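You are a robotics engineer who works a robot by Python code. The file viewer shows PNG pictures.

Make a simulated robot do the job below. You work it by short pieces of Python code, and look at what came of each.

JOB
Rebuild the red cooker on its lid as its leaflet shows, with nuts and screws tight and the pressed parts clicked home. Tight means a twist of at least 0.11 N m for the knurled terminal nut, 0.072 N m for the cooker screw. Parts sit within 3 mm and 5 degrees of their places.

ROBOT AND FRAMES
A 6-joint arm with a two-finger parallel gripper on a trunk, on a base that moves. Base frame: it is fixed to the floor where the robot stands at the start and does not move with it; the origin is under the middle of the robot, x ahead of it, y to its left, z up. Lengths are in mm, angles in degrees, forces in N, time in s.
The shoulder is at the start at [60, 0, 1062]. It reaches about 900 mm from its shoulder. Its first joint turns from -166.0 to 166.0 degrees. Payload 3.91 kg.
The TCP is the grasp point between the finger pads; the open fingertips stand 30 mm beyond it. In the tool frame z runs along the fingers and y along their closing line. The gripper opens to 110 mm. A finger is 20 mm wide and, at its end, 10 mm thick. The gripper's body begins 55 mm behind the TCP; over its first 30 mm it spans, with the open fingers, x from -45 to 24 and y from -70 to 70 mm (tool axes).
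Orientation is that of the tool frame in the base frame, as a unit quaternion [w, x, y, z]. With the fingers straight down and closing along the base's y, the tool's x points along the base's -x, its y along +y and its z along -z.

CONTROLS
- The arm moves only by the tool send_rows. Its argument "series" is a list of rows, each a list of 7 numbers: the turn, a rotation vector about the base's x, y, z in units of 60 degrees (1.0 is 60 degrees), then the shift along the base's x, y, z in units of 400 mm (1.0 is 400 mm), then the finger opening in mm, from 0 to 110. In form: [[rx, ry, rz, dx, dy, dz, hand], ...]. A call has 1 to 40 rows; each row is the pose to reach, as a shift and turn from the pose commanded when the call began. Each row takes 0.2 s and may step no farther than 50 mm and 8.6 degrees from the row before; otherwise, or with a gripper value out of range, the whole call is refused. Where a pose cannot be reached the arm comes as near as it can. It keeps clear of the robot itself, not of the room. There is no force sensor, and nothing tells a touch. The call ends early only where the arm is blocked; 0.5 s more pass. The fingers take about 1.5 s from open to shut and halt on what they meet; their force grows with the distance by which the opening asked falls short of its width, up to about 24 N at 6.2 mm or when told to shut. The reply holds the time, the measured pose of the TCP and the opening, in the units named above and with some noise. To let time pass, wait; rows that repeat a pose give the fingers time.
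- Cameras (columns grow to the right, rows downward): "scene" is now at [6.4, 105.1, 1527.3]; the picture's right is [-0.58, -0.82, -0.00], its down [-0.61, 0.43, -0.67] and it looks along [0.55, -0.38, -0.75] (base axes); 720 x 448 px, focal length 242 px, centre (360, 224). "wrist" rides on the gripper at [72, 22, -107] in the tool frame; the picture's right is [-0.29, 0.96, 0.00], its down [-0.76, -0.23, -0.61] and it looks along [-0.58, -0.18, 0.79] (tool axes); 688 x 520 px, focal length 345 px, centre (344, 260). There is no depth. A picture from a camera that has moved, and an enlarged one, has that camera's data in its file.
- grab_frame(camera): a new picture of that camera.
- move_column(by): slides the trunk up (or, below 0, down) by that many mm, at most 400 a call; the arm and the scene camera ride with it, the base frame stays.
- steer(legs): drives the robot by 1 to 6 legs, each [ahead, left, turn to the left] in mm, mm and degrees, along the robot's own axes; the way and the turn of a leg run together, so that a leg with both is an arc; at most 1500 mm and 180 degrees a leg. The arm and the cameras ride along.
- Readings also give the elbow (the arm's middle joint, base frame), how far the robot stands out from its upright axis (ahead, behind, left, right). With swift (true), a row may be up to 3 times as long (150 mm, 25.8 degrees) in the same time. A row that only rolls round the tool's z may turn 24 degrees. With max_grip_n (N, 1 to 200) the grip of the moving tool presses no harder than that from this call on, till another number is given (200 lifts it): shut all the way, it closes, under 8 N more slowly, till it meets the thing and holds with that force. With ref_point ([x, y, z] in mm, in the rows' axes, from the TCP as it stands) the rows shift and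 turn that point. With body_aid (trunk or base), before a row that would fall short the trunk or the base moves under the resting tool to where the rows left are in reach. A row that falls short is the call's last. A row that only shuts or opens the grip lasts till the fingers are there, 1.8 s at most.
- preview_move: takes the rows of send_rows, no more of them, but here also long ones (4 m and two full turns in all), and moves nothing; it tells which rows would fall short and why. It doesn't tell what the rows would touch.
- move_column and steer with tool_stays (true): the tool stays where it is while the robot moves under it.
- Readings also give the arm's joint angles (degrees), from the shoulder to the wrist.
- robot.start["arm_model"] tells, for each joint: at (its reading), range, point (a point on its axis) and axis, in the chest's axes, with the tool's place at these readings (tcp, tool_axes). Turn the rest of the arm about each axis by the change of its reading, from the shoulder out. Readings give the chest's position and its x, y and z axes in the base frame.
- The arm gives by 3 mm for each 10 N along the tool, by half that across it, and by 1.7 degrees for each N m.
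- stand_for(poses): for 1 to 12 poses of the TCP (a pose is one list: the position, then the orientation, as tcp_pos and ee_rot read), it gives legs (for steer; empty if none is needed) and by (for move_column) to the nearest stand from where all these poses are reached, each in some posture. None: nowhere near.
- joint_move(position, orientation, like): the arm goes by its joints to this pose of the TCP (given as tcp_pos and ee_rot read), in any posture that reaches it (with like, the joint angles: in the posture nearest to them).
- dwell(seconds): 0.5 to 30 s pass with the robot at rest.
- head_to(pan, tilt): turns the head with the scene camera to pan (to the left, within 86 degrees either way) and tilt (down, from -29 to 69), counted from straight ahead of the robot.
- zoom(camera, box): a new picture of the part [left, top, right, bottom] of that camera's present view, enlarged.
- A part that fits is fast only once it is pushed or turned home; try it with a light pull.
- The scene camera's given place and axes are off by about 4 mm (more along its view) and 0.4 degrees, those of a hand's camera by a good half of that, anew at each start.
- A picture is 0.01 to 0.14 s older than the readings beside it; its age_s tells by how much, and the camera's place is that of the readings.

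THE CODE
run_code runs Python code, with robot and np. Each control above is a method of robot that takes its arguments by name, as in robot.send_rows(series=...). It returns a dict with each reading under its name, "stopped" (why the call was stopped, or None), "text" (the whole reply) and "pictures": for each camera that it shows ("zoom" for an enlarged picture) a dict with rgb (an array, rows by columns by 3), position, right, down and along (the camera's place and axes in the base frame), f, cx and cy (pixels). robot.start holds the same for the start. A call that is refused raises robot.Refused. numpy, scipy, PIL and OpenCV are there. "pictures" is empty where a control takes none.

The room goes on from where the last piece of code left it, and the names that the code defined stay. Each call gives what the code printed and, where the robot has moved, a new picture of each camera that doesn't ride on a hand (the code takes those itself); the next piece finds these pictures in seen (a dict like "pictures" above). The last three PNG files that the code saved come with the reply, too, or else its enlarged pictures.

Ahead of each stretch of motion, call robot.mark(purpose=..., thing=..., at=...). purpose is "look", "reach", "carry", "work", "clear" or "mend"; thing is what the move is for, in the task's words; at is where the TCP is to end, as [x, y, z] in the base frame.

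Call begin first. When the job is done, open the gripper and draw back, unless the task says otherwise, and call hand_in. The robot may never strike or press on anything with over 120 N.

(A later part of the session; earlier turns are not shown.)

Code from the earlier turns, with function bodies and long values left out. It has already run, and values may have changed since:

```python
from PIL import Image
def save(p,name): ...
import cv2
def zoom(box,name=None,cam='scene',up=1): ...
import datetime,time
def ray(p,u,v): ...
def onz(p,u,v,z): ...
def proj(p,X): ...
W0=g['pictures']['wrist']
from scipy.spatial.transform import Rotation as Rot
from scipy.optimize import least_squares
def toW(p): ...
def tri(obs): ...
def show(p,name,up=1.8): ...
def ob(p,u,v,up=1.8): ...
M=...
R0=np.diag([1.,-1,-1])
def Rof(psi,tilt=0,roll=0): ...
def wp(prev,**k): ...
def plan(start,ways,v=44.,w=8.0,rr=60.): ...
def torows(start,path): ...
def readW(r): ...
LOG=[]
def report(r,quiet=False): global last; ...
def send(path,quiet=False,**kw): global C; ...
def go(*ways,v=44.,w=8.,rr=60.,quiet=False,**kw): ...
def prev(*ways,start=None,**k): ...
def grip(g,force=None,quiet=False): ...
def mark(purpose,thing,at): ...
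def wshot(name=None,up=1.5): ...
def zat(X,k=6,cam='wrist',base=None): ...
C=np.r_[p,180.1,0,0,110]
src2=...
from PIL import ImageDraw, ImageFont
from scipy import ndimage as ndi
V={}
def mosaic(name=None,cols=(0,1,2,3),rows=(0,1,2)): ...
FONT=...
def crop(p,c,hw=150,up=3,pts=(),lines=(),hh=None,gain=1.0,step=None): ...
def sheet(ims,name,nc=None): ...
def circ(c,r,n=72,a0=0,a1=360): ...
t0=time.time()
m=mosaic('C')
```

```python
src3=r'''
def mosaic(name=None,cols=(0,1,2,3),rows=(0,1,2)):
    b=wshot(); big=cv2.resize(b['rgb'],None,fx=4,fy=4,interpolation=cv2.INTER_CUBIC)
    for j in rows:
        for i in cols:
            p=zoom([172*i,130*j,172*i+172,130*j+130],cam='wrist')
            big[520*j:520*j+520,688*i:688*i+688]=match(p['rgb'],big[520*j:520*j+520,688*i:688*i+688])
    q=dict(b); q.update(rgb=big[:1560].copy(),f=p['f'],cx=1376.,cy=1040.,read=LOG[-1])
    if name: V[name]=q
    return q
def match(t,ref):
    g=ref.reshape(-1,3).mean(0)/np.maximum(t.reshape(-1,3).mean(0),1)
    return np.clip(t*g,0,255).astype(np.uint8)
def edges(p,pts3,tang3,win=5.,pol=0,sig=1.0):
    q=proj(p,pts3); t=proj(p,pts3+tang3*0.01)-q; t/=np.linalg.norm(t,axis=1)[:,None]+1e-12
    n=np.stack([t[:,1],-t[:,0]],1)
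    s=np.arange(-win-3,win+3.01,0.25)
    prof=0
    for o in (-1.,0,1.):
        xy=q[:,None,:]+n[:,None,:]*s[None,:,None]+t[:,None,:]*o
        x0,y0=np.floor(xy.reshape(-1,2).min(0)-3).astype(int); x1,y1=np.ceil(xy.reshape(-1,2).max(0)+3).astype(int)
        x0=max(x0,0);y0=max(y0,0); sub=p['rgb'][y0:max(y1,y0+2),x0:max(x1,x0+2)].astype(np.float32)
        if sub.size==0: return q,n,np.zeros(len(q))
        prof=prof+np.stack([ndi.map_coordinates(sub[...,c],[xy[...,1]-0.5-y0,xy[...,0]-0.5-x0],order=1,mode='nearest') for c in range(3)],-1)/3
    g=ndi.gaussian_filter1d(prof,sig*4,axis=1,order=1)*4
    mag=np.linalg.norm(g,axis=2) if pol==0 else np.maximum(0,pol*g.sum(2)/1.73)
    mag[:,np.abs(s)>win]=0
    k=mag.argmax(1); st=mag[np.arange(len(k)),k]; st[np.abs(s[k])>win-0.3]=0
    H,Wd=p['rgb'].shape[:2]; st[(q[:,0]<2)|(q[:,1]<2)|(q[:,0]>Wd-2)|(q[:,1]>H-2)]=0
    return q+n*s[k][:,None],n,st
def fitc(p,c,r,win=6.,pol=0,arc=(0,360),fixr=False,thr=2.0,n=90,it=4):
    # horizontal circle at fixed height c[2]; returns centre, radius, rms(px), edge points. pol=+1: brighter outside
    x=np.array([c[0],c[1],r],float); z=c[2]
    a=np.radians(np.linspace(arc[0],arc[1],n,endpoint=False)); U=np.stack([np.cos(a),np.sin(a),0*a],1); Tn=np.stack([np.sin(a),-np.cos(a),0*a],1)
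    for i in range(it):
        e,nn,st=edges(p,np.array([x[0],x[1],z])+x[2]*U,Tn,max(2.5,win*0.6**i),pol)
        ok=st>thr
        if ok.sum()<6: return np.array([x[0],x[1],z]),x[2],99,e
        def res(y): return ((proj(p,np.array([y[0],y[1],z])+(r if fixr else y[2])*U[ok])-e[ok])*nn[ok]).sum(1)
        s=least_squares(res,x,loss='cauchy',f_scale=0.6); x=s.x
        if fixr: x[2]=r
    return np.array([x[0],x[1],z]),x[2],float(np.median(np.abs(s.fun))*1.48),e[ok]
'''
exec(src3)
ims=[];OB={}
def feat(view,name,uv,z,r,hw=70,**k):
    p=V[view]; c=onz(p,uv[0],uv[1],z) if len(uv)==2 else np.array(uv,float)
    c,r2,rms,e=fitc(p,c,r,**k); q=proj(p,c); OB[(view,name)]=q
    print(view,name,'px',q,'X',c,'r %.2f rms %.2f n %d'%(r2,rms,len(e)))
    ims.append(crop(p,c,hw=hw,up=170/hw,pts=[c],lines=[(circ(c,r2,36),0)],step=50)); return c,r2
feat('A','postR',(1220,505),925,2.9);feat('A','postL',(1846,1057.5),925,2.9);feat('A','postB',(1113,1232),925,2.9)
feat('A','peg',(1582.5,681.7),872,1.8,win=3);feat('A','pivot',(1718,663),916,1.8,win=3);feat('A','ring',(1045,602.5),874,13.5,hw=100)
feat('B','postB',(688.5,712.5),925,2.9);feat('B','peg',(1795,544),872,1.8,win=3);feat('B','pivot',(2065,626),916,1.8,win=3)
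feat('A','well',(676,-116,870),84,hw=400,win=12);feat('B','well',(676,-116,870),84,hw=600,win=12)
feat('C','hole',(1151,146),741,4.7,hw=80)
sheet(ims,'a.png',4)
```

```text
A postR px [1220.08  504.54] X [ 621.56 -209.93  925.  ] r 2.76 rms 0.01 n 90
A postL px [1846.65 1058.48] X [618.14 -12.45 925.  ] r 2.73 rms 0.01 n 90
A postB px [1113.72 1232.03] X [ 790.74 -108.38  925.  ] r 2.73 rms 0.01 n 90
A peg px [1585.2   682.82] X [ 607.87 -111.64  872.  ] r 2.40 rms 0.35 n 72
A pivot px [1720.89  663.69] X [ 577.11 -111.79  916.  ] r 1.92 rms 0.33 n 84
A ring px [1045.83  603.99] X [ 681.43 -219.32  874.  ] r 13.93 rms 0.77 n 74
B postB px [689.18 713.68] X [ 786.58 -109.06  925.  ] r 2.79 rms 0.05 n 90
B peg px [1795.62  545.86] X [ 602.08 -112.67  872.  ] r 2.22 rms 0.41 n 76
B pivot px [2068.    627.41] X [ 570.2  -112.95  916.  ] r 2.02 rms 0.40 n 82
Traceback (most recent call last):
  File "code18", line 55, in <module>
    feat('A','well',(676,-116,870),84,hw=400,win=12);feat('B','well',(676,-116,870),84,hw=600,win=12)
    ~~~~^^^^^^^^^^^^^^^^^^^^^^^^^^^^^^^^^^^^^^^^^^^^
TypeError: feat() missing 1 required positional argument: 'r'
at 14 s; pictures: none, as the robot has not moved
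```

```python
for n in ('postB','peg','pivot'):
    print(n,tri([(V[v],*OB[(v,n)]) for v in 'AB']))
for n in ('postL','postR','peg','pivot','ring'):
    print(n,'A+S1',tri([(V['A'],*OB[('A',n)]),M[n][1]]))
feat('C','hole',(1151,146),741,4.7,hw=80)
feat('C','blueF',(2026,309),732,2.7,hw=60);feat('C','blueN',(2062,577),732,2.7,hw=60)
print(tri([(V['C'],*OB[('C','hole')]),M['platehole'][1]]))
print(tri([(V['C'],*OB[('C','blueF')]),M['blueF'][1]]),tri([(V['C'],*OB[('C','blueN')]),M['blueN'][1]]))
for v in 'ABC':
    p=V[v]; c=p['C']; R=Rof(*c[3:6]); print(v,R.T@(p['position']-c[:3]), np.round(R.T@p['right'],4).tolist(),np.round(R.T@p['along'],4).tolist(), 'vs reading', R.T@(p['position']-p['read'][1]))
sheet(ims,'a.png',4)
```

```text
postB (array([ 780.54, -113.92,  936.21]), array([0.04, 0.04]))
peg (array([ 605.59, -116.53,  883.95]), array([0.04, 0.04]))
pivot (array([ 575.87, -117.23,  927.27]), array([0.14, 0.14]))
postL A+S1 (array([614.51, -21.85, 935.06]), array([1.03, 1.03]))
postR A+S1 (array([ 619.87, -210.68,  930.79]), array([0.09, 0.09]))
peg A+S1 (array([ 605.7, -115.8,  881.6]), array([0.4, 0.4]))
pivot A+S1 (array([ 575.84, -116.39,  925.35]), array([0.3, 0.3]))
ring A+S1 (array([ 679.9 , -219.62,  877.43]), array([0.09, 0.09]))
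C hole px [1150.64  147.52] X [815.79 341.36 741.  ] r 4.86 rms 0.01 n 90
C blueF px [2025.9   310.18] X [741.21 218.83 732.  ] r 3.18 rms 0.00 n 90
C blueN px [2063.03  577.87] X [692.62 217.22 732.  ] r 3.17 rms 0.01 n 90
(array([816.92, 337.14, 745.26]), array([3.64, 3.64]))
(array([744.49, 218.49, 738.49]), array([2.72, 2.72])) (array([697.39, 216.94, 739.05]), array([2.87, 2.87]))
A [  71.58   20.95 -109.3 ] [-0.2869, 0.958, -0.0025] [-0.5784, -0.1712, 0.7977] vs reading [  72.09   20.46 -108.1 ]
B [  72.53   22.01 -107.7 ] [-0.2866, 0.958, -0.0036] [-0.5806, -0.1706, 0.7961] vs reading [  72.24   22.88 -107.9 ]
C [  71.65   21.54 -107.  ] [-0.2912, 0.9567, 0.001] [-0.5825, -0.1781, 0.7931] vs reading [  70.74   22.07 -105.9 ]
at 14 s; pictures: a.png
```

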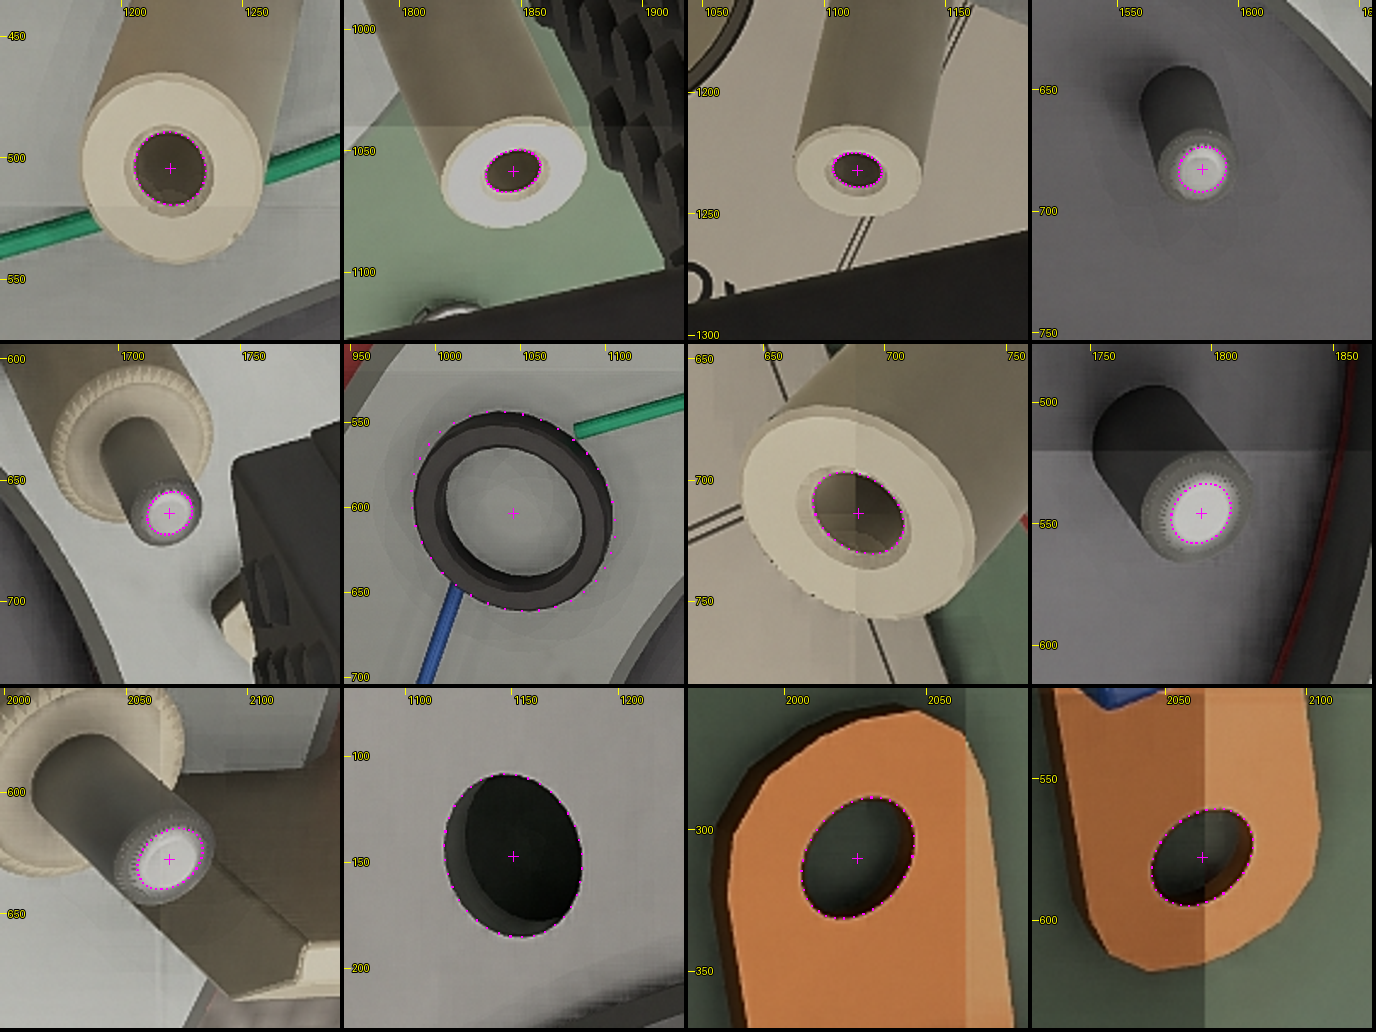

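```python
ims=[]
c,r=feat('C','bossin',(1320,592),757,21,hw=200,win=10)
c2,r2=feat('C','rim',(c[0],c[1],748),80,hw=600,win=25)
feat('C','hole',(1151,146),748,4.7,hw=80)
sheet(ims,'a.png',4)
go(dict(f=c[0],l=c[1],z=825,psi=358.5,g=70))
m=mosaic('D')
crop(m,(1376,700),hw=900,hh=700,up=0.8).save('b.png')
```

```text
C bossin px [1320.69  597.05] X [748.58 341.96 757.  ] r 20.38 rms 0.38 n 90
Traceback (most recent call last):
  File "code20", line 4, in <module>
    c2,r2=feat('C','rim',(c[0],c[1],748),80,hw=600,win=25)
          ~~~~^^^^^^^^^^^^^^^^^^^^^^^^^^^^^^^^^^^^^^^^^^^^
TypeError: feat() missing 1 required positional argument: 'r'
at 14 s; pictures: none, as the robot has not moved
```

```python
def ft(view,name,X,r,hw=70,**k): return feat(view,name,X,None,r,hw=hw,**k)
c2,r2=ft('C','rim',(c[0],c[1],748),80,hw=600,win=25)
feat('C','hole',(1151,146),748,4.7,hw=80)
sheet(ims,'a.png',4)
go(dict(f=c[0],l=c[1],z=825,psi=358.5,g=70))
m=mosaic('D')
crop(m,(1376,700),hw=900,hh=700,up=0.8).save('b.png')
```

```text
C rim px [1321.76  576.78] X [748.93 341.93 748.  ] r 81.01 rms 0.82 n 83
C hole px [1150.64  147.52] X [815.95 340.25 748.  ] r 4.72 rms 0.01 n 90
t 16.2 cmd [748.58 341.96 825.   358.5    0.     0.    70.  ] | err [ 1.71  1.84 -1.2 ] rot [ 0.03 -0.11  0.12] | w 70.0 | j [-43.0, 80.4, 0.0, 25.7, -0.1, 73.7, -135.3] | trunk 88.0 | stop None
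at 16 s; pictures: scene, a.png, b.png
```

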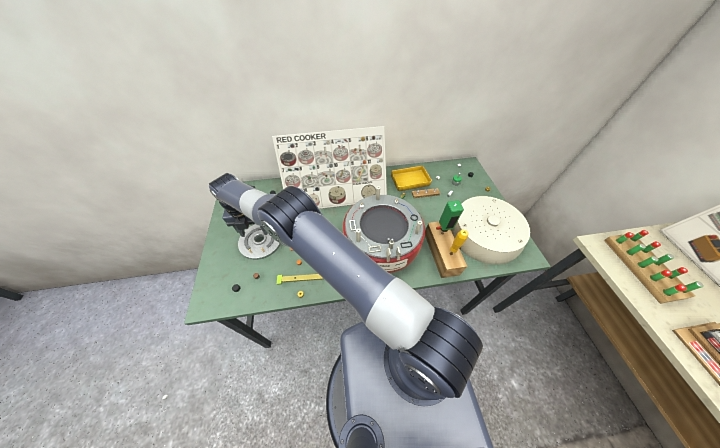

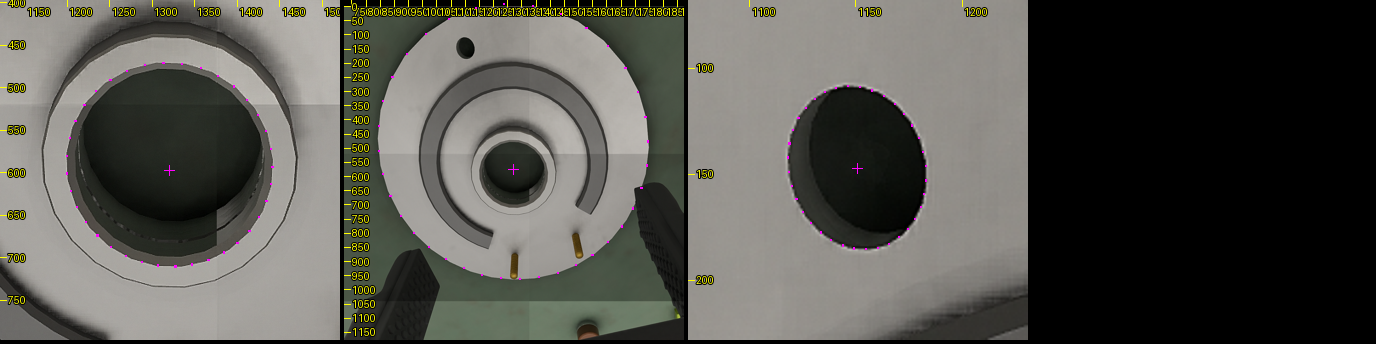

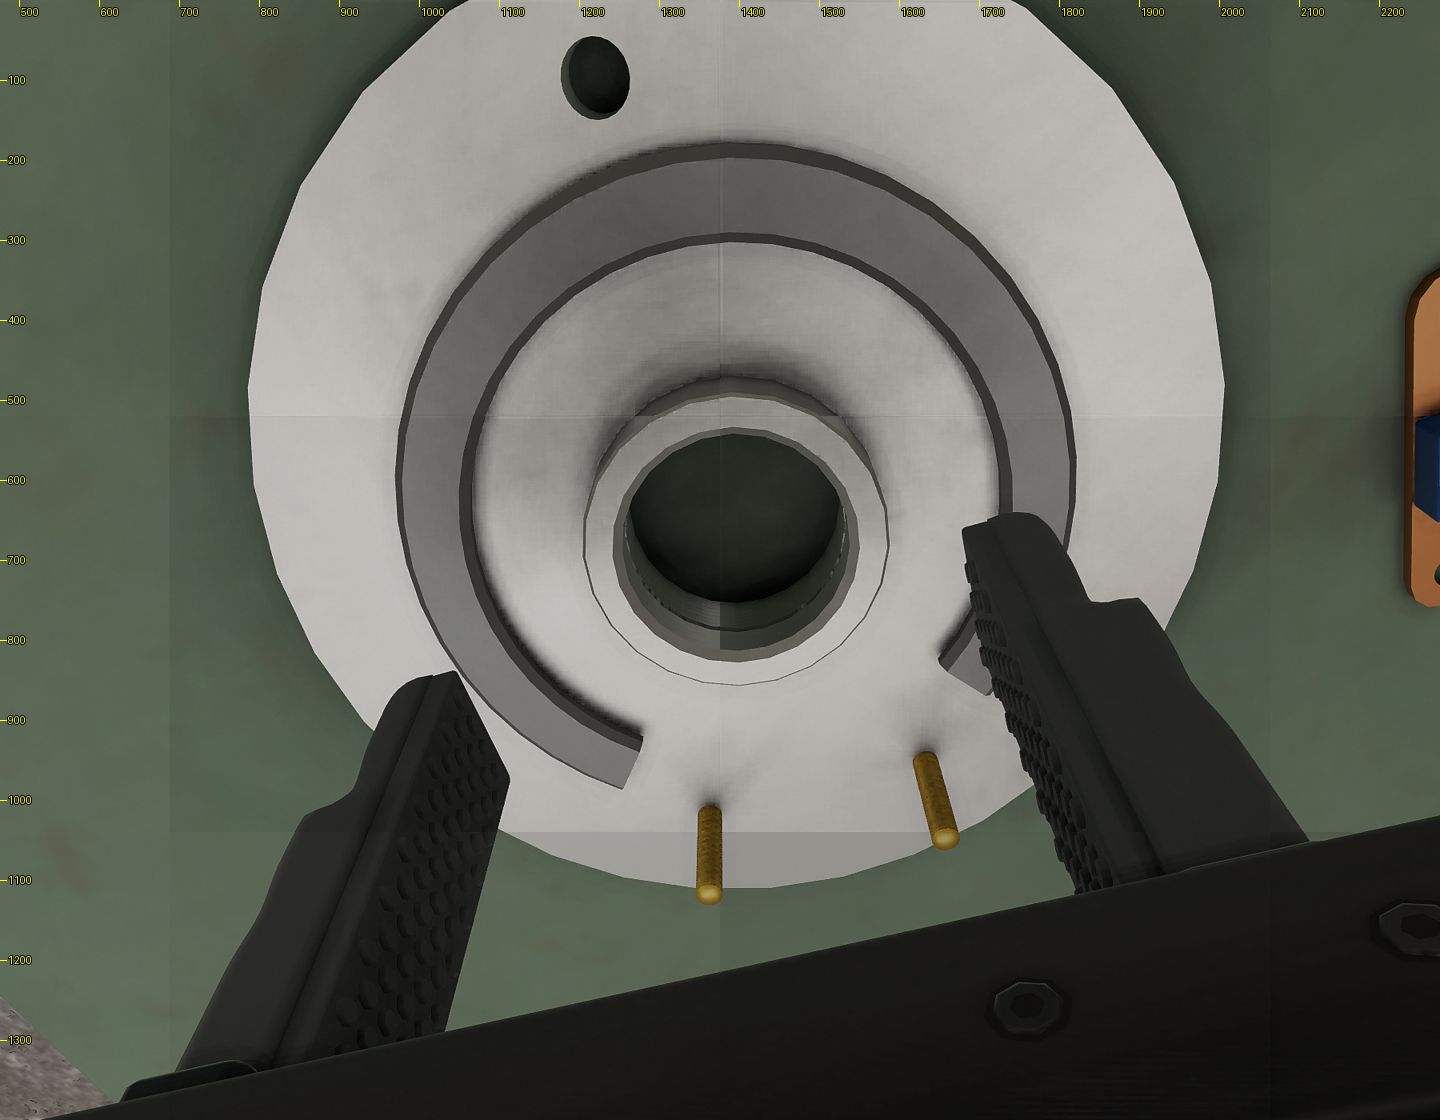

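```python
ims=[]
for z in (740,748):
    ft('C','rim',(c[0],c[1],z),81*(987-z)/239,hw=600,win=30);ft('D','rim',(c[0],c[1],z),81*(932-z)/184,hw=700,win=30)
feat('D','hole',(1220,98),748,4.7,hw=80)
feat('D','bossin',(1397,690),757,20.4,hw=250,win=12,pol=1)
feat('C','bossin',(1320,597),757,20.4,hw=250,win=12,pol=1)
for n in ('rim','hole','bossin'): print(n,tri([(V[v],*OB[(v,n)]) for v in 'CD']))
for v in 'D':
    p=V[v]; cc=p['C']; R=Rof(*cc[3:6]); print(v,R.T@(p['position']-cc[:3]), np.round(R.T@p['right'],4).tolist(),np.round(R.T@p['along'],4).tolist(), 'vs reading', R.T@(p['position']-p['read'][1]))
sheet(ims,'a.png',4)
sheet([crop(V['C'],q,40,5,gain=1.6,step=10) for q in ((988,858),(1058,988),(1750,648))]+[crop(V['D'],q,40,5,gain=1.6,step=10) for q in ((1043,842),(1112,974),(1682,665))],'b.png')
```

```text
C rim px [1321.7   576.78] X [746.51 343.26 740.  ] r 83.73 rms 0.72 n 83
D rim px [1394.51  661.01] X [746.07 342.   740.  ] r 84.89 rms 0.90 n 67
C rim px [1321.76  576.82] X [748.92 341.93 748.  ] r 81.01 rms 0.73 n 83
D rim px [1394.51  661.04] X [749.15 341.09 748.  ] r 81.33 rms 0.96 n 67
D hole px [1220.18   98.52] X [816.45 339.52 748.  ] r 4.75 rms 0.07 n 90
D bossin px [1395.85  690.86] X [748.63 341.16 757.  ] r 20.51 rms 0.49 n 90
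C bossin px [1320.7   597.08] X [748.58 341.96 757.  ] r 20.38 rms 0.28 n 90
rim (array([750.05, 341.09, 750.96]), array([0.4, 0.4]))
hole (array([816.5 , 338.01, 762.12]), array([0.22, 0.22]))
bossin (array([749.9 , 341.02, 760.59]), array([0.34, 0.34]))
D [  71.94   20.04 -106.6 ] [-0.2901, 0.957, 0.0012] [-0.5793, -0.1766, 0.7958] vs reading [  70.28   21.92 -107.8 ]
at 16 s; pictures: a.png, b.png
```

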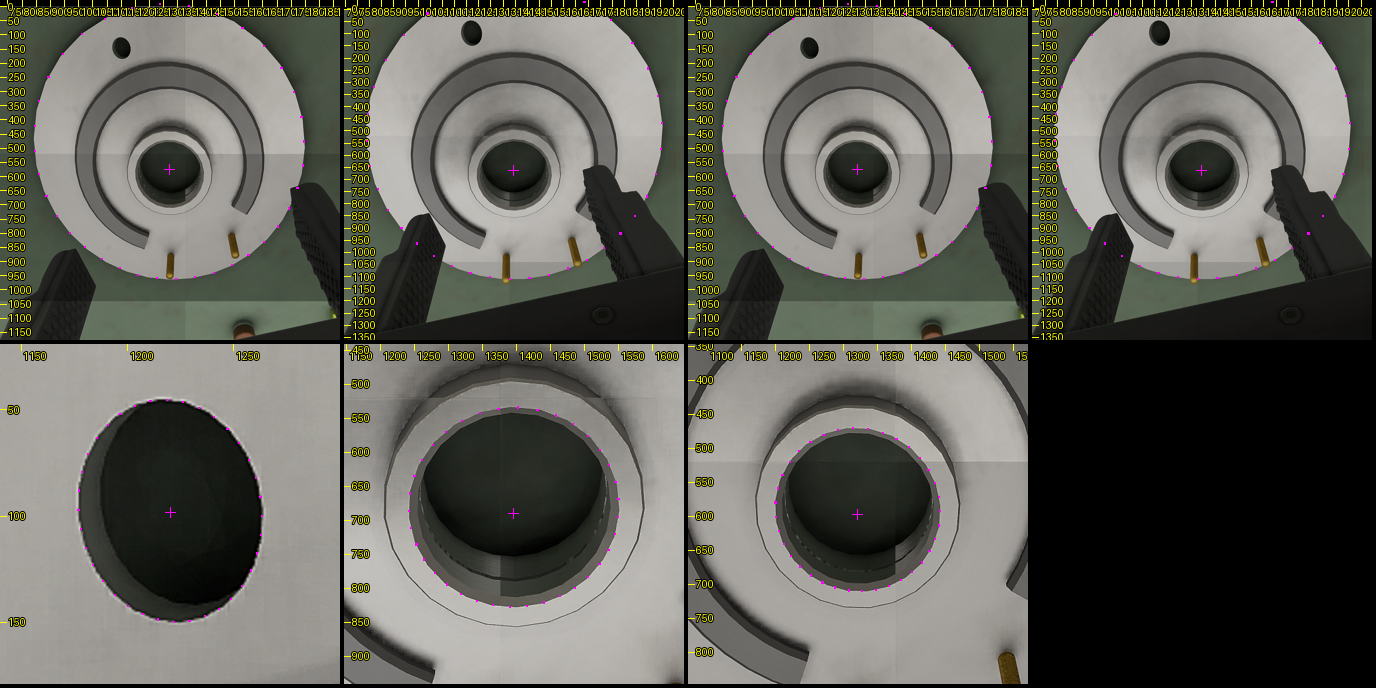

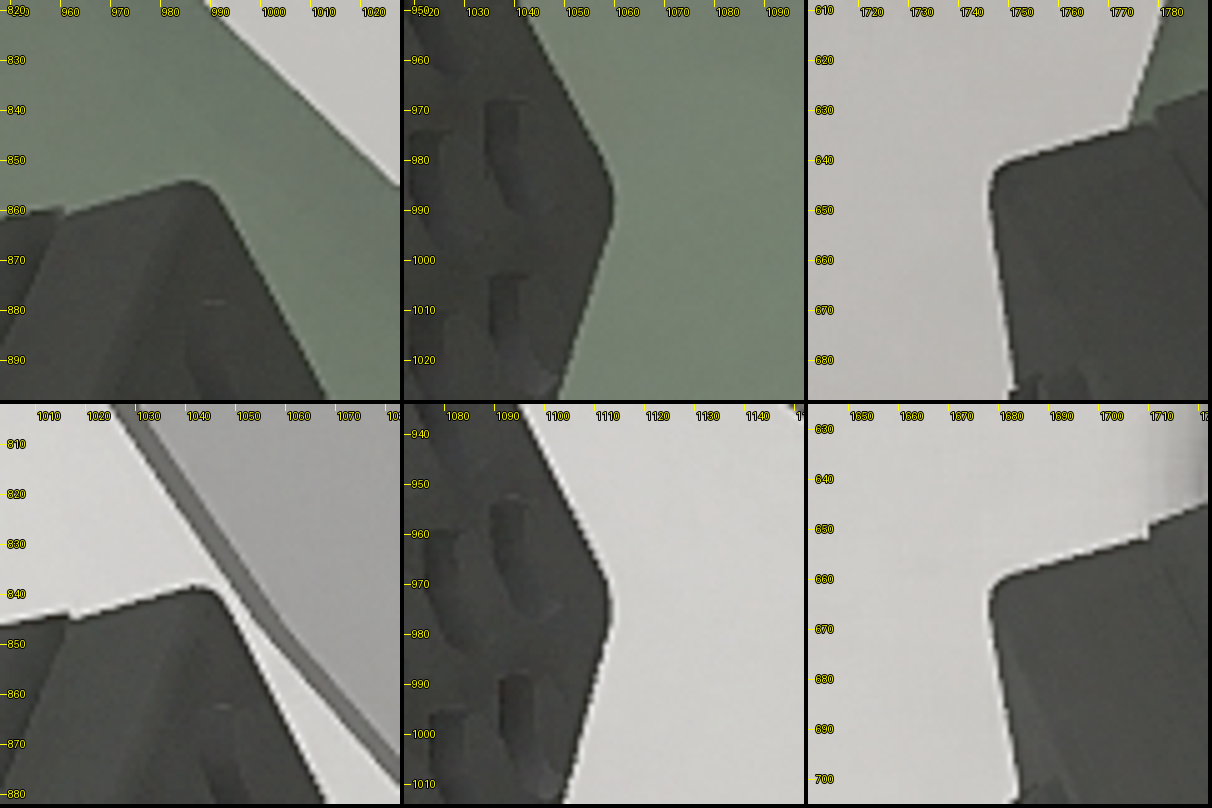

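```python
# nominal mount from all readings so far
Rs=[]
for v in 'ABCD':
    p=V[v]; R=Rof(*p['C'][3:6]); Rs.append(R.T@np.stack([p['right'],p['down'],p['along']],1))
p=W0; R=np.diag([-1,1,-1.]); Rs.append(R.T@np.stack([p['right'],p['down'],p['along']],1))
for x in Rs: print(np.degrees(Rot.from_matrix(x@Rs[-1].T).as_rotvec()))
RC=Rs[-1]
FO=[(84,1,-1,(989.0,852.7)),(84,-1,-1,(1061.0,987.3)),(84,1,1,(1745.8,642.0)),(70,1,-1,(1045.5,837.0)),(70,-1,-1,(1112.0,974.3)),(70,1,1,(1677.7,660.7))]
def tcam(t,Rc,f=1379.4): return dict(position=np.array(t),right=Rc[:,0],down=Rc[:,1],along=Rc[:,2],f=f,cx=1376.,cy=1040.)
def res(x):
    cam=tcam(x[:3],Rot.from_rotvec(np.radians(x[5:8])).as_matrix()@RC)
    r=[(proj(cam,[sx*x[4],sy*(g/2+x[3]),30])-np.array(uv))/0.4 for g,sx,sy,uv in FO]
    return np.r_[np.ravel(r),x[5:8]/0.25]
s=least_squares(res,[72,22,-107,0,10,0,0,0]); print(s.x,s.fun, np.sqrt(np.diag(np.linalg.inv(s.jac.T@s.jac))))
```

```text
[-0.2   0.31 -0.21]
[-0.22  0.16 -0.23]
[ 0.11 -0.04  0.05]
[ 0.05  0.21 -0.02]
[ 0. -0.  0.]
[  71.87   21.66 -109.2     1.19    9.81   -0.13    0.41   -0.18] [-0.44  0.16 -1.02  0.16 -1.16  0.21 -1.79  0.44  3.26 -1.26  1.29  0.19 -0.52  1.63 -0.73] [0.68 0.59 0.79 0.21 0.06 0.19 0.21 0.09]
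at 16 s; pictures: none, as the robot has not moved
```

```python
TC=np.array([71.9,21.7,-108.5]); RC=Rot.from_rotvec(np.radians([-0.08,0.2,-0.1])).as_matrix()@Rs[-1]
def cmdcam(p):
    c=p['C']; R=Rof(*c[3:6]); q=dict(p); Rc=R@RC
    q.update(position=c[:3]+R@TC,right=Rc[:,0],down=Rc[:,1],along=Rc[:,2]); return q
for v in 'CD':
    q=cmdcam(V[v])
    for z in (750,753):
        cc=onz(q,*OB[(v,'rim')],z); cc,r,_,_=fitc(q,cc,80,win=25); h=onz(q,*OB[(v,'hole')],z)
        print(v,cc,r,h,np.linalg.norm(h-cc),np.degrees(np.arctan2(*(h-cc)[1::-1])))
q=cmdcam(V['D']); print(fitc(q,onz(q,*OB[('D','bossin')],761),24.8,win=6)[:3])
```

```text
C [750.37 340.43 750.  ] 80.62703610303467 [817.02 339.07 750.  ] 66.67091949820112 -1.1633801640359582
C [751.27 339.94 753.  ] 79.6134057960127 [817.08 338.61 753.  ] 65.8300120357193 -1.1617486717037013
D [749.06 338.82 750.  ] 81.25602386411316 [816.31 337.43 750.  ] 67.26182781172864 -1.1794744135303359
D [750.21 338.49 753.  ] 79.92611321655409 [816.36 337.12 753.  ] 66.17240679298638 -1.1868038346642864
(array([749.39, 338.74, 761.  ]), np.float64(24.70046886449897), 0.7280412147219483)
at 16 s; pictures: none, as the robot has not moved
```

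```python
go(dict(f=750.0,l=339.2,z=786,psi=358.8,g=60),v=20)
m=mosaic('E',cols=(1,2))
q=cmdcam(m)
for z in (751,753):
    cc,r,rms,_=fitc(q,[750,339,z],80,win=30); print(cc,r,rms, Rof(*C[3:6]).T@(cc-C[:3]))
crop(m,(1376,700),hw=900,hh=700,up=0.8).save('b.png')
```

```text
t 17.7 cmd [750.  339.2 786.  358.8   0.    0.   60. ] | err [ 0.64  0.4  -1.8 ] rot [-0.25  0.06 -0.04] | w 60.3 | j [-42.7, 84.2, 0.0, 24.8, 0.0, 71.2, -135.9] | trunk 88.0 | stop None
[750.72 339.95 751.  ] 81.08949189373834 1.2074342648669 [ 0.71 -0.77 35.  ]
[751.7  339.63 753.  ] 79.95620842549664 1.0388674079874642 [ 1.69 -0.46 33.  ]
at 18 s; pictures: scene, b.png
```

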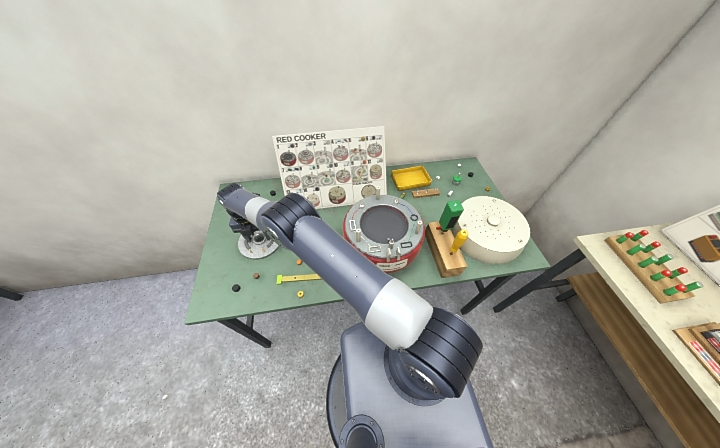

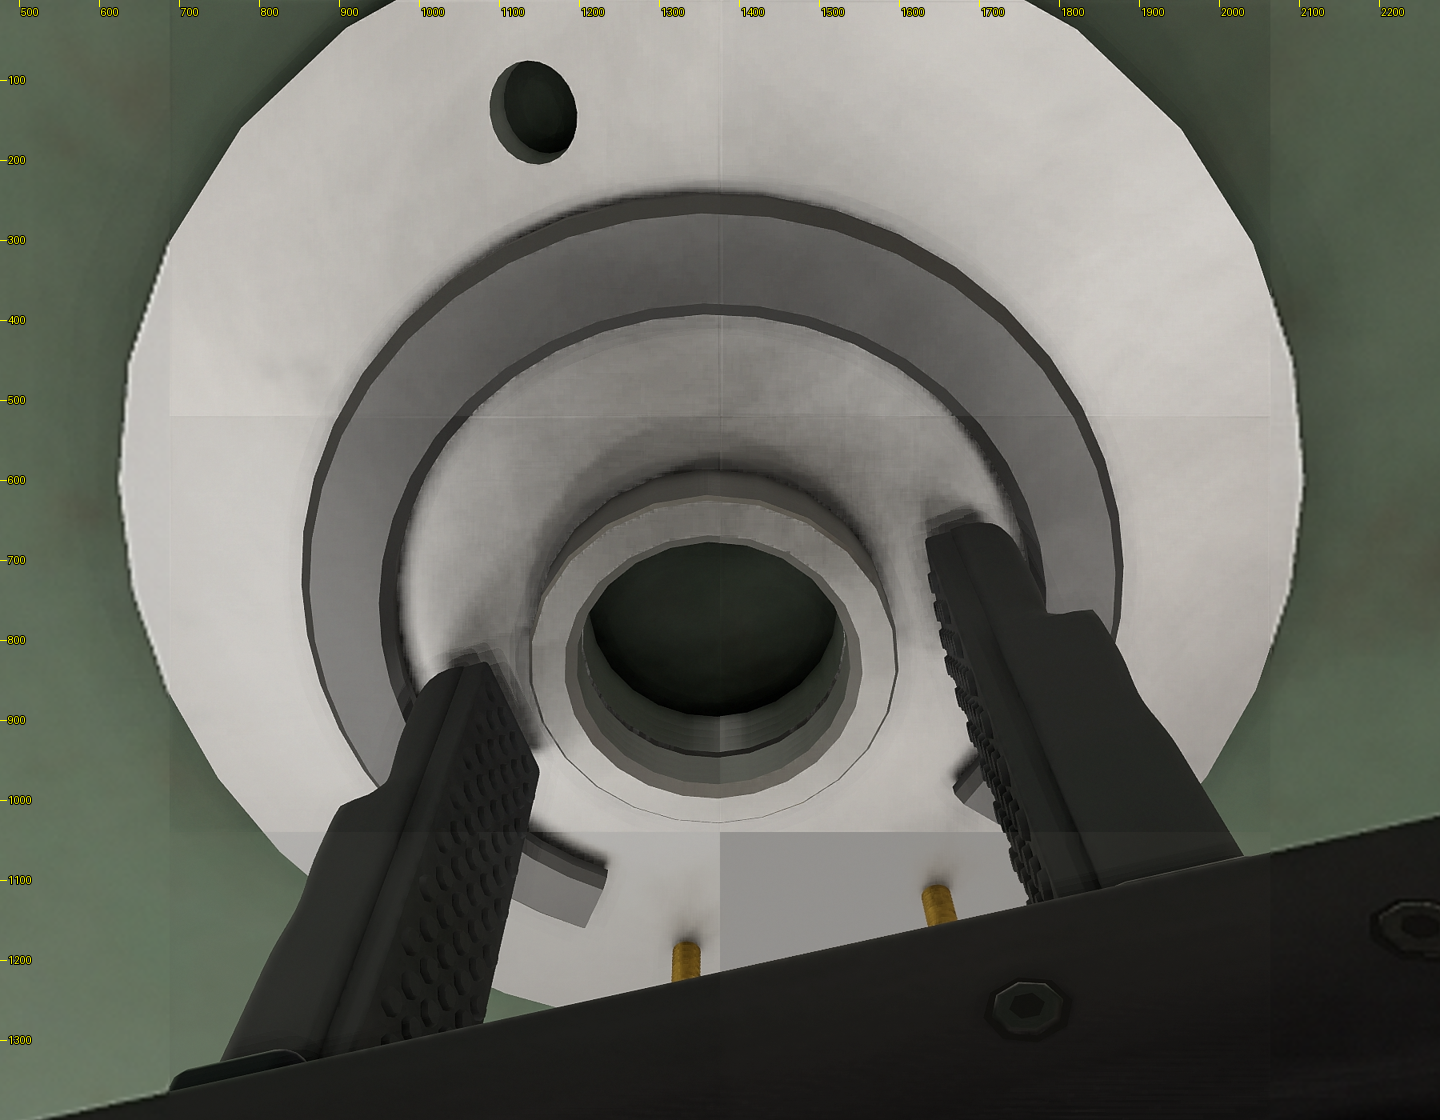

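```python
a=wp(C,d=[1.3,0.4,-1.2],g=56)
send([a,wp(a,g=36)])
m=mosaic('F')
def toolcam(p):
    q=dict(p); Rc=R0@RC   # tool-fixed frame with z up: x=tool x, y=-tool y, z=-tool z
    q.update(position=R0@TC,right=Rc[:,0],down=Rc[:,1],along=Rc[:,2]); return q
q=toolcam(m)
for z in (-31,-33):
    cc,r,rms,_=fitc(q,[0,0,z],80,win=30); print(cc,r,rms)
crop(m,(1376,700),hw=900,hh=700,up=0.8).save('b.png')
```

```text
t 18.4 cmd [751.3 339.6 784.8 358.8   0.    0.   36. ] | err [-1.29  1.25 -1.4 ] rot [-0.27  0.17 -0.04] | w 50.0 | j [-42.7, 84.7, 0.0, 23.8, -0.1, 71.7, -135.9] | trunk 88.0 | stop None
[  1.41   0.02 -31.  ] 79.28079125469422 1.3161622980142371
[  0.41   0.32 -33.  ] 80.41304029362229 1.3934910587725768
at 18 s; pictures: scene, b.png
```

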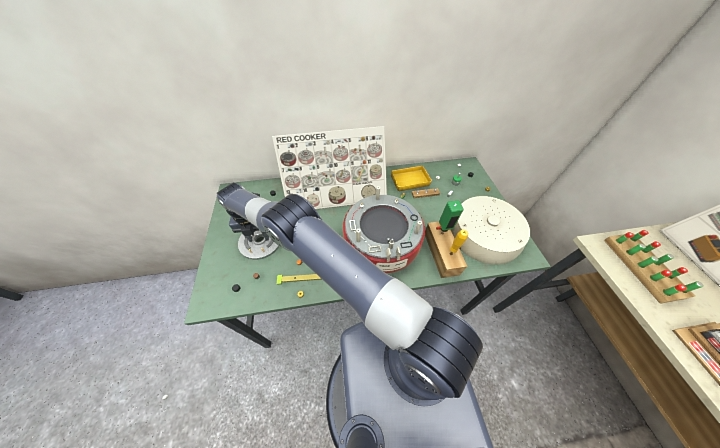

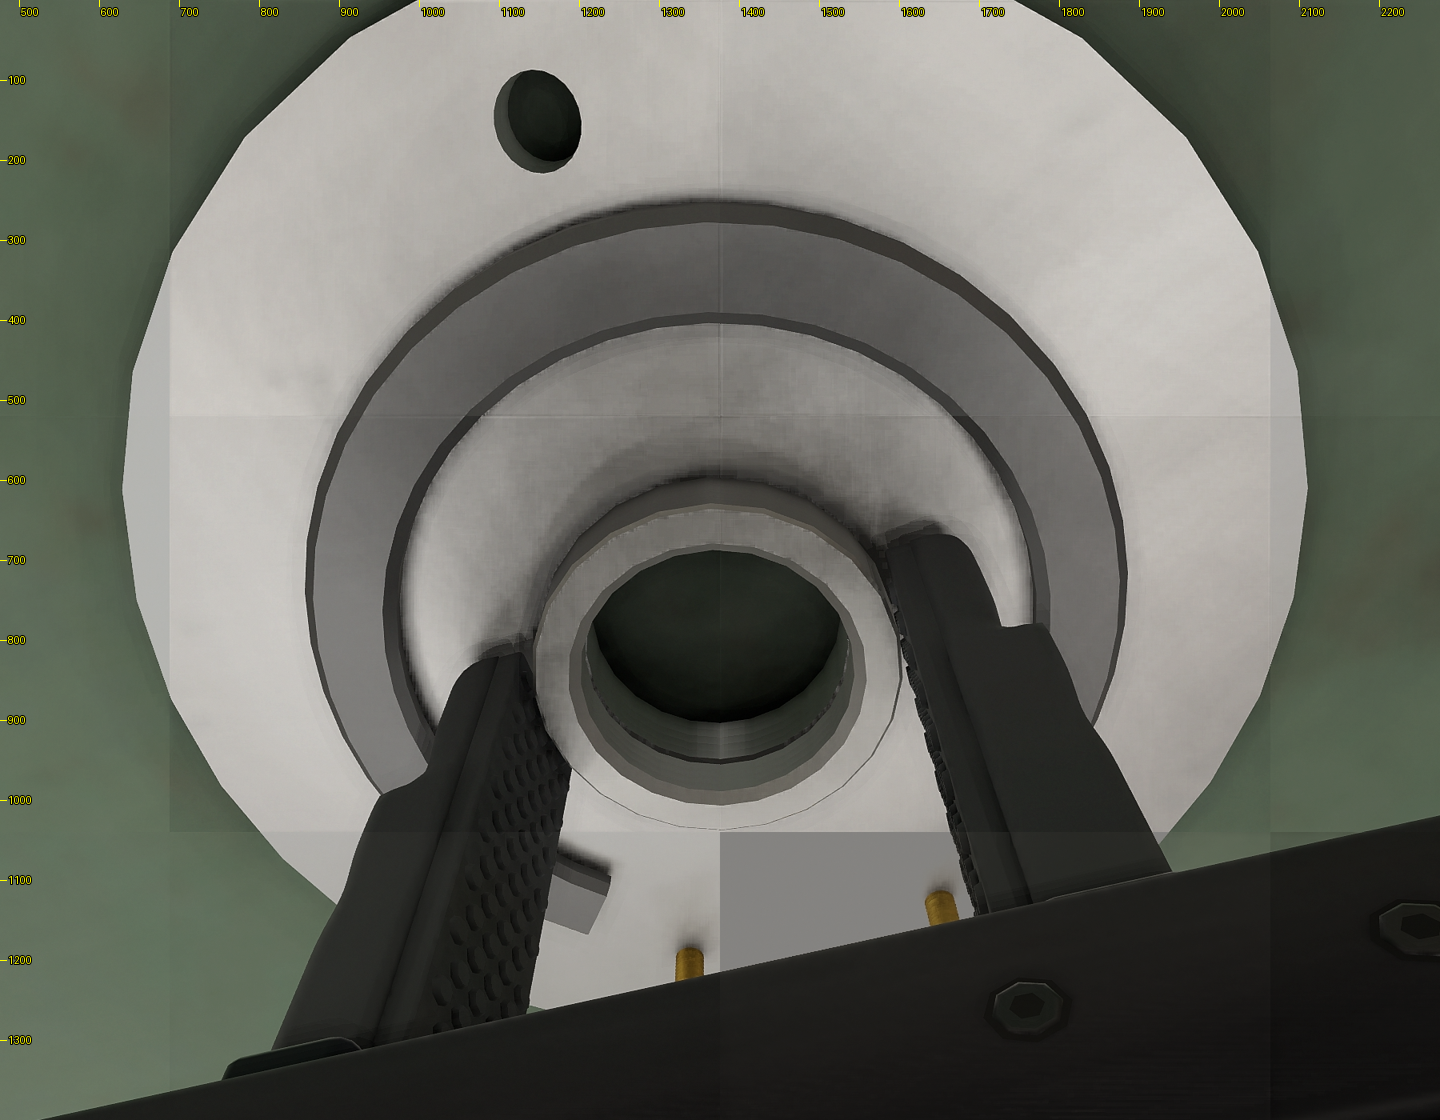

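```python
src4=r'''
TN=np.array([72.,21.7,-107.3])
def tcp_est(p,w=(0.4,0.3,0.3)):
    c=p['C']; R=Rof(*c[3:6]); Rc=np.stack([p['right'],p['down'],p['along']],1)
    pos=w[0]*c[:3]+w[1]*p['read'][1]+w[2]*(p['position']-R@TN)
    e1=p['read'][2]; e2=np.degrees(Rot.from_matrix(Rc@RN.T@R.T).as_rotvec())
    return pos,Rot.from_rotvec(np.radians(0.35*e1+0.35*e2)).as_matrix()@R
def camat(p,pos,R):
    q=dict(p); Rc=R@RC; q.update(position=pos+R@TC,right=Rc[:,0],down=Rc[:,1],along=Rc[:,2],tcp=pos,R=R); return q
def best(p): return camat(p,*tcp_est(p))
'''
RN=Rs[-1]
exec(src4)
V['a']=best(V['A']);V['b']=best(V['B'])
for n in ('postB','peg','pivot'): print(n,tri([(V[v.lower()],*OB[(v,n)]) for v in 'AB']))
for n in ('postL','postR','postB'): print(n,onz(V['a'],*OB[('A',n)],936.5))
ims=[]
ft('a','wellout',(671,-116,881),84.5,hw=400,win=8,pol=1);ft('b','wellout',(671,-116,881),84.5,hw=600,win=8,pol=1)
ft('a','deck',(671,-116,881),129,hw=600,win=8,pol=-1);ft('b','deck',(671,-116,881),129,hw=900,win=8,pol=-1)
for v in 'ab':
    crop(V[v],(671,-116,881),hw=600 if v=='a' else 900,hh=500 if v=='a' else 750,up=1.1 if v=='a' else 0.75,lines=[(circ((671,-116,881),84.5,120),0),(circ((671,-116,881),129,120),1),(circ((671,-116,870),81,120),2)]).save(v+'.png')
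```

```text
postB (array([ 783.79, -111.66,  932.54]), array([0.12, 0.12]))
peg (array([ 605.66, -115.56,  882.21]), array([0.09, 0.09]))
pivot (array([ 575.73, -116.33,  926.15]), array([0.04, 0.04]))
postL [614.73 -22.05 936.5 ]
postR [ 618.24 -211.16  936.5 ]
postB [ 780.18 -113.75  936.5 ]
a wellout px [1394.29  857.24] X [ 671.28 -115.51  881.  ] r 82.33 rms 0.35 n 90
b wellout px [1418.27  556.2 ] X [ 672.22 -115.24  881.  ] r 82.49 rms 0.33 n 76
a deck px [1393.31  850.48] X [ 670.02 -117.07  881.  ] r 128.80 rms 0.69 n 52
b deck px [1418.48  554.95] X [ 672.18 -115.46  881.  ] r 127.58 rms 0.29 n 48
at 18 s; pictures: a.png, b.png
```

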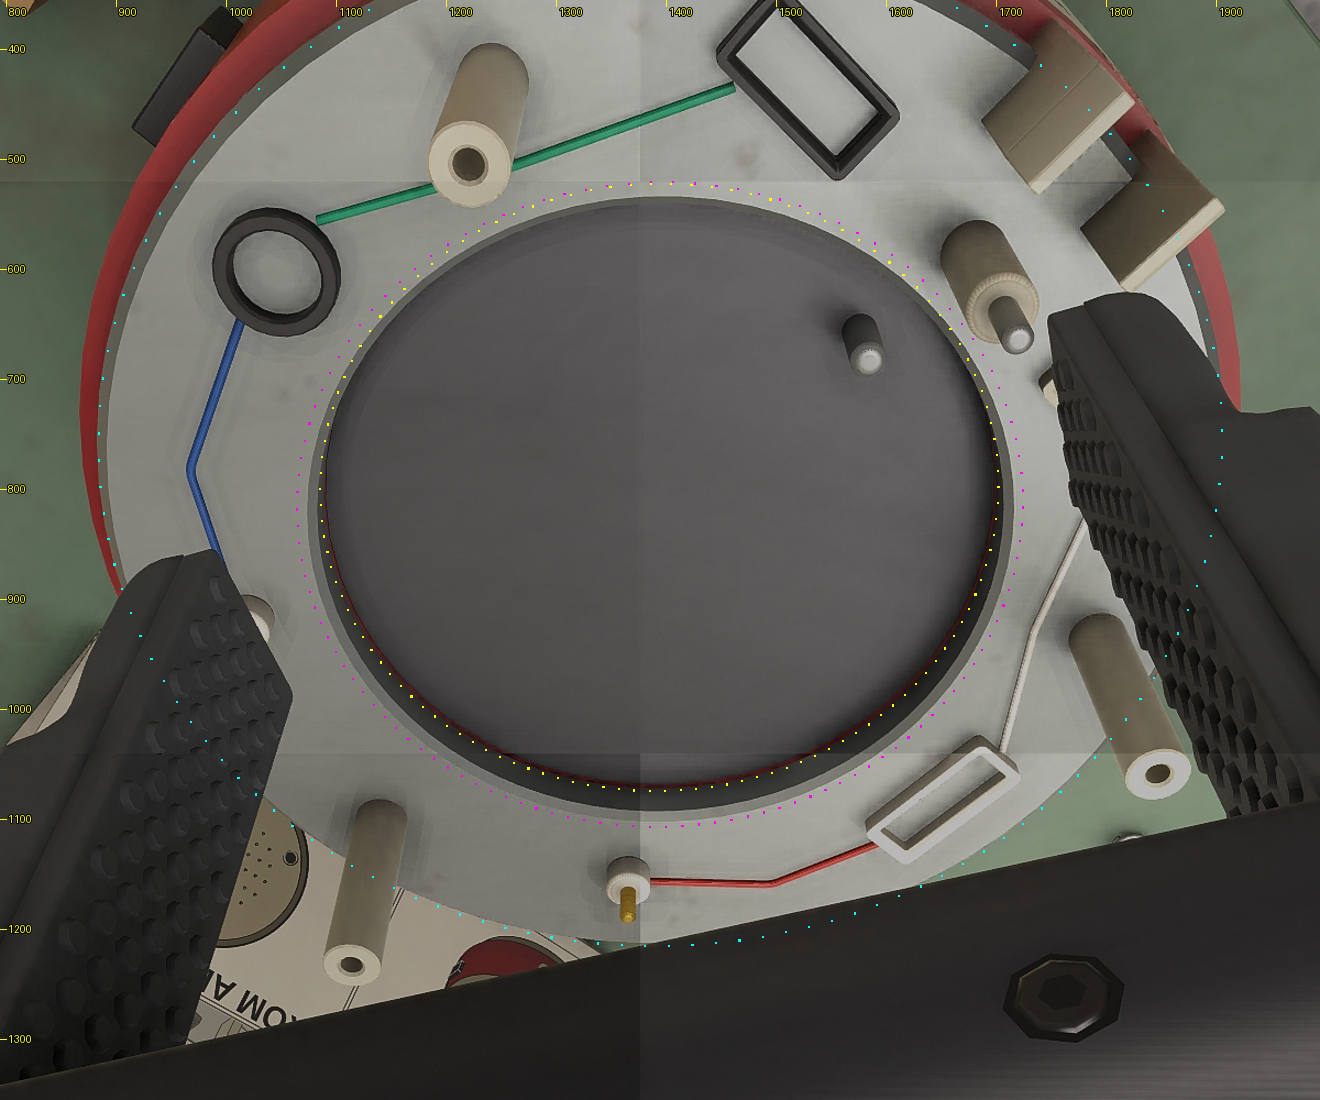

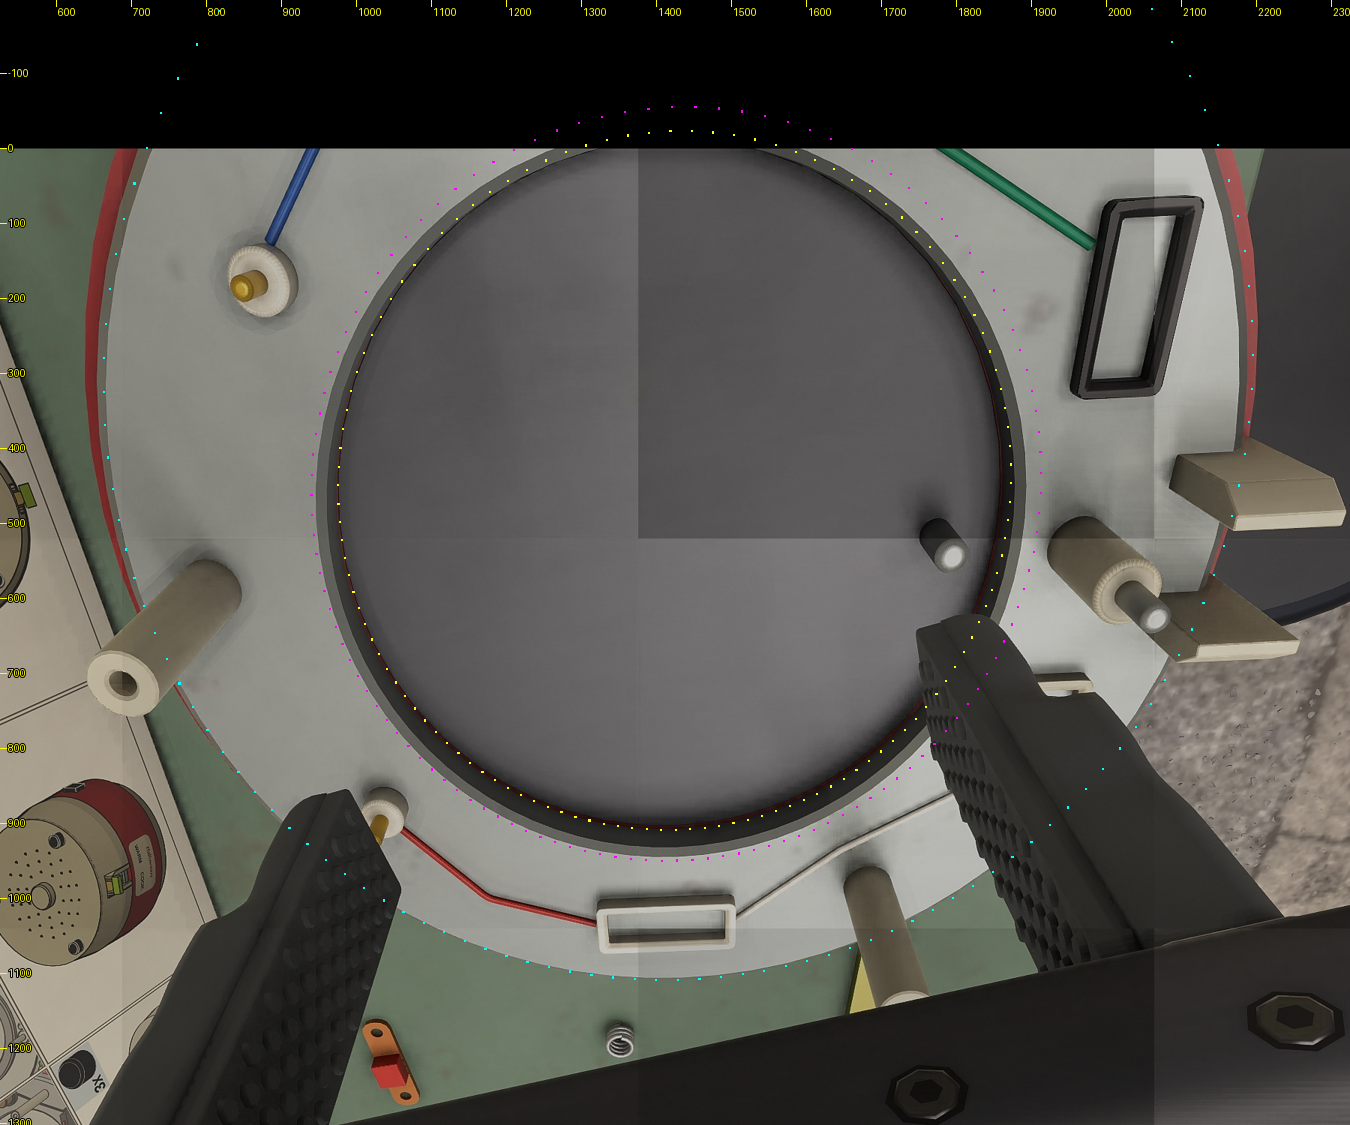

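```python
mark('carry','heating plate',[671.5,-115.3,912])
go(dict(z=860,v=25,r=40),dict(f=700,l=170,z=1020,psi=280,r=110),dict(f=671.5,l=-115.3,z=1010,psi=186,r=30),dict(z=985,psi=181.1,v=25),v=40)
m=mosaic('G')
crop(m,(1376,700),hw=1376,hh=700,up=0.55).save('b.png')
q=toolcam(m)
for z in (-31,-33):
    cc,r,rms,_=fitc(q,[0,0,z],80,win=30); print(cc,r,rms)
```

```text
t 24.9 cmd [ 671.5 -115.3  985.   181.1    0.     0.    36. ] | err [-0.66 -1.92  1.2 ] rot [ 0.14 -0.08 -0.12] | w 50.0 | j [0.5, 27.8, 0.0, 95.0, 0.2, 57.1, -1.5] | trunk 88.0 | stop None
[  1.35   0.02 -31.  ] 79.29070653172383 1.2078139364695017
[  0.37   0.33 -33.  ] 80.41688316355228 1.2194473129336585
at 25 s; pictures: scene, b.png
```

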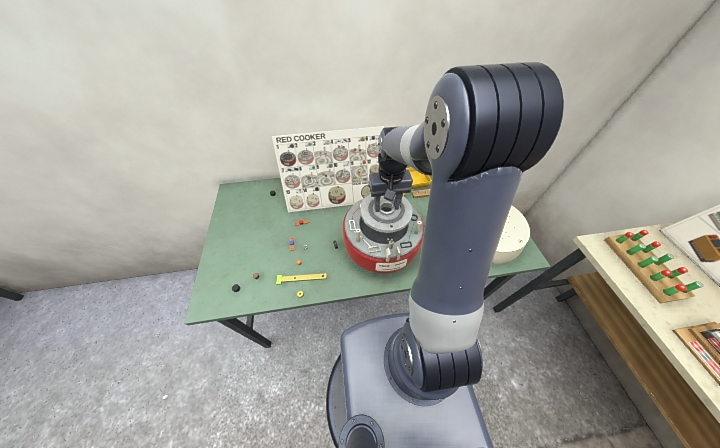

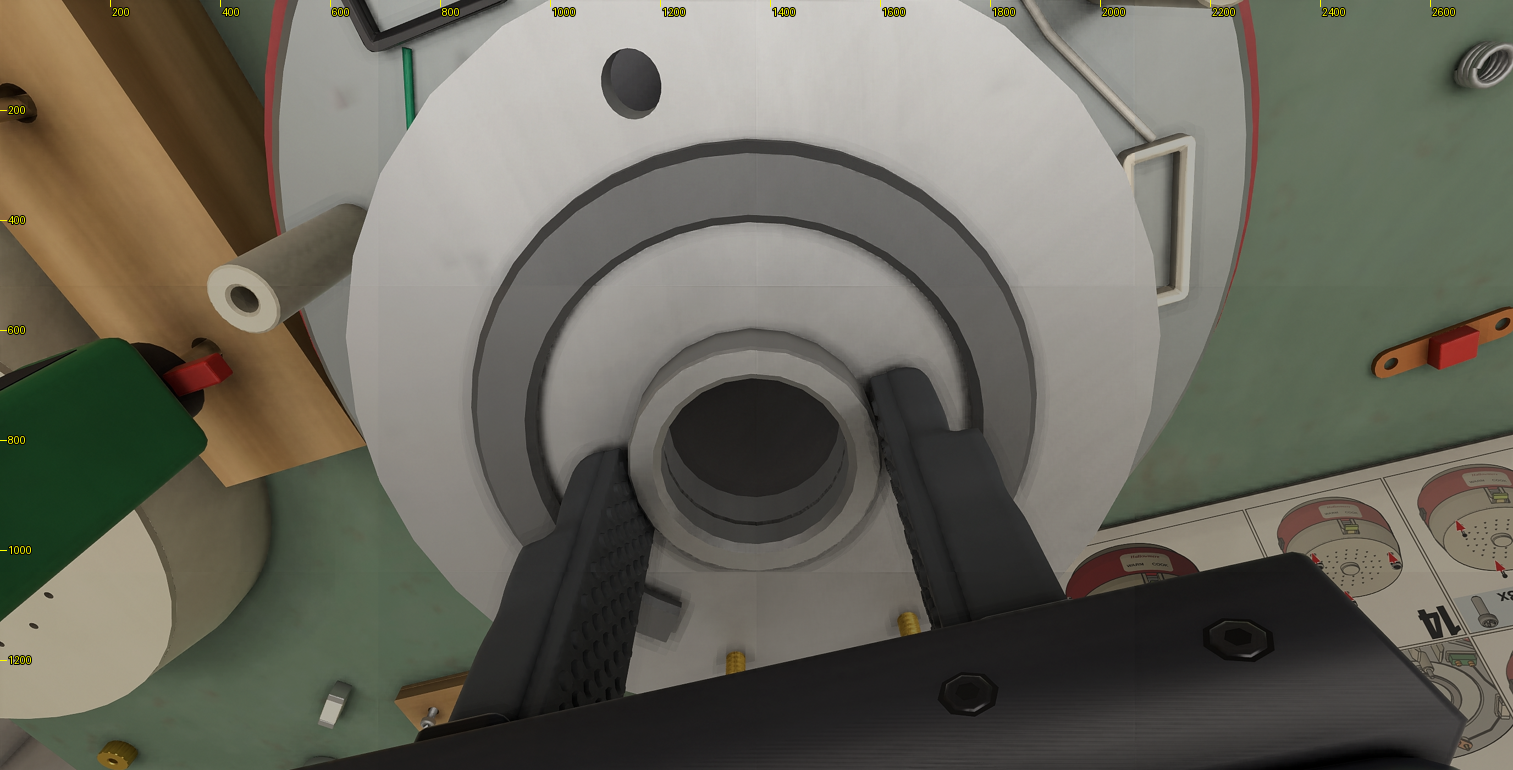

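```python
go(dict(f=671.8,l=-115.0,z=932),v=22)
m=mosaic('H')
crop(m,(1376,700),hw=1376,hh=700,up=0.55).save('b.png')
crop(m,(1150,150),hw=110,up=4).save('a.png')
```

```text
t 26.0 cmd [ 671.8 -115.   932.   181.1    0.     0.    36. ] | err [-1.88  0.01 -0.9 ] rot [ 0.14 -0.08 -0.12] | w 50.0 | j [0.4, 33.7, 0.0, 97.7, 0.2, 48.4, -1.5] | trunk 88.0 | stop None
at 26 s; pictures: scene, b.png, a.png
```

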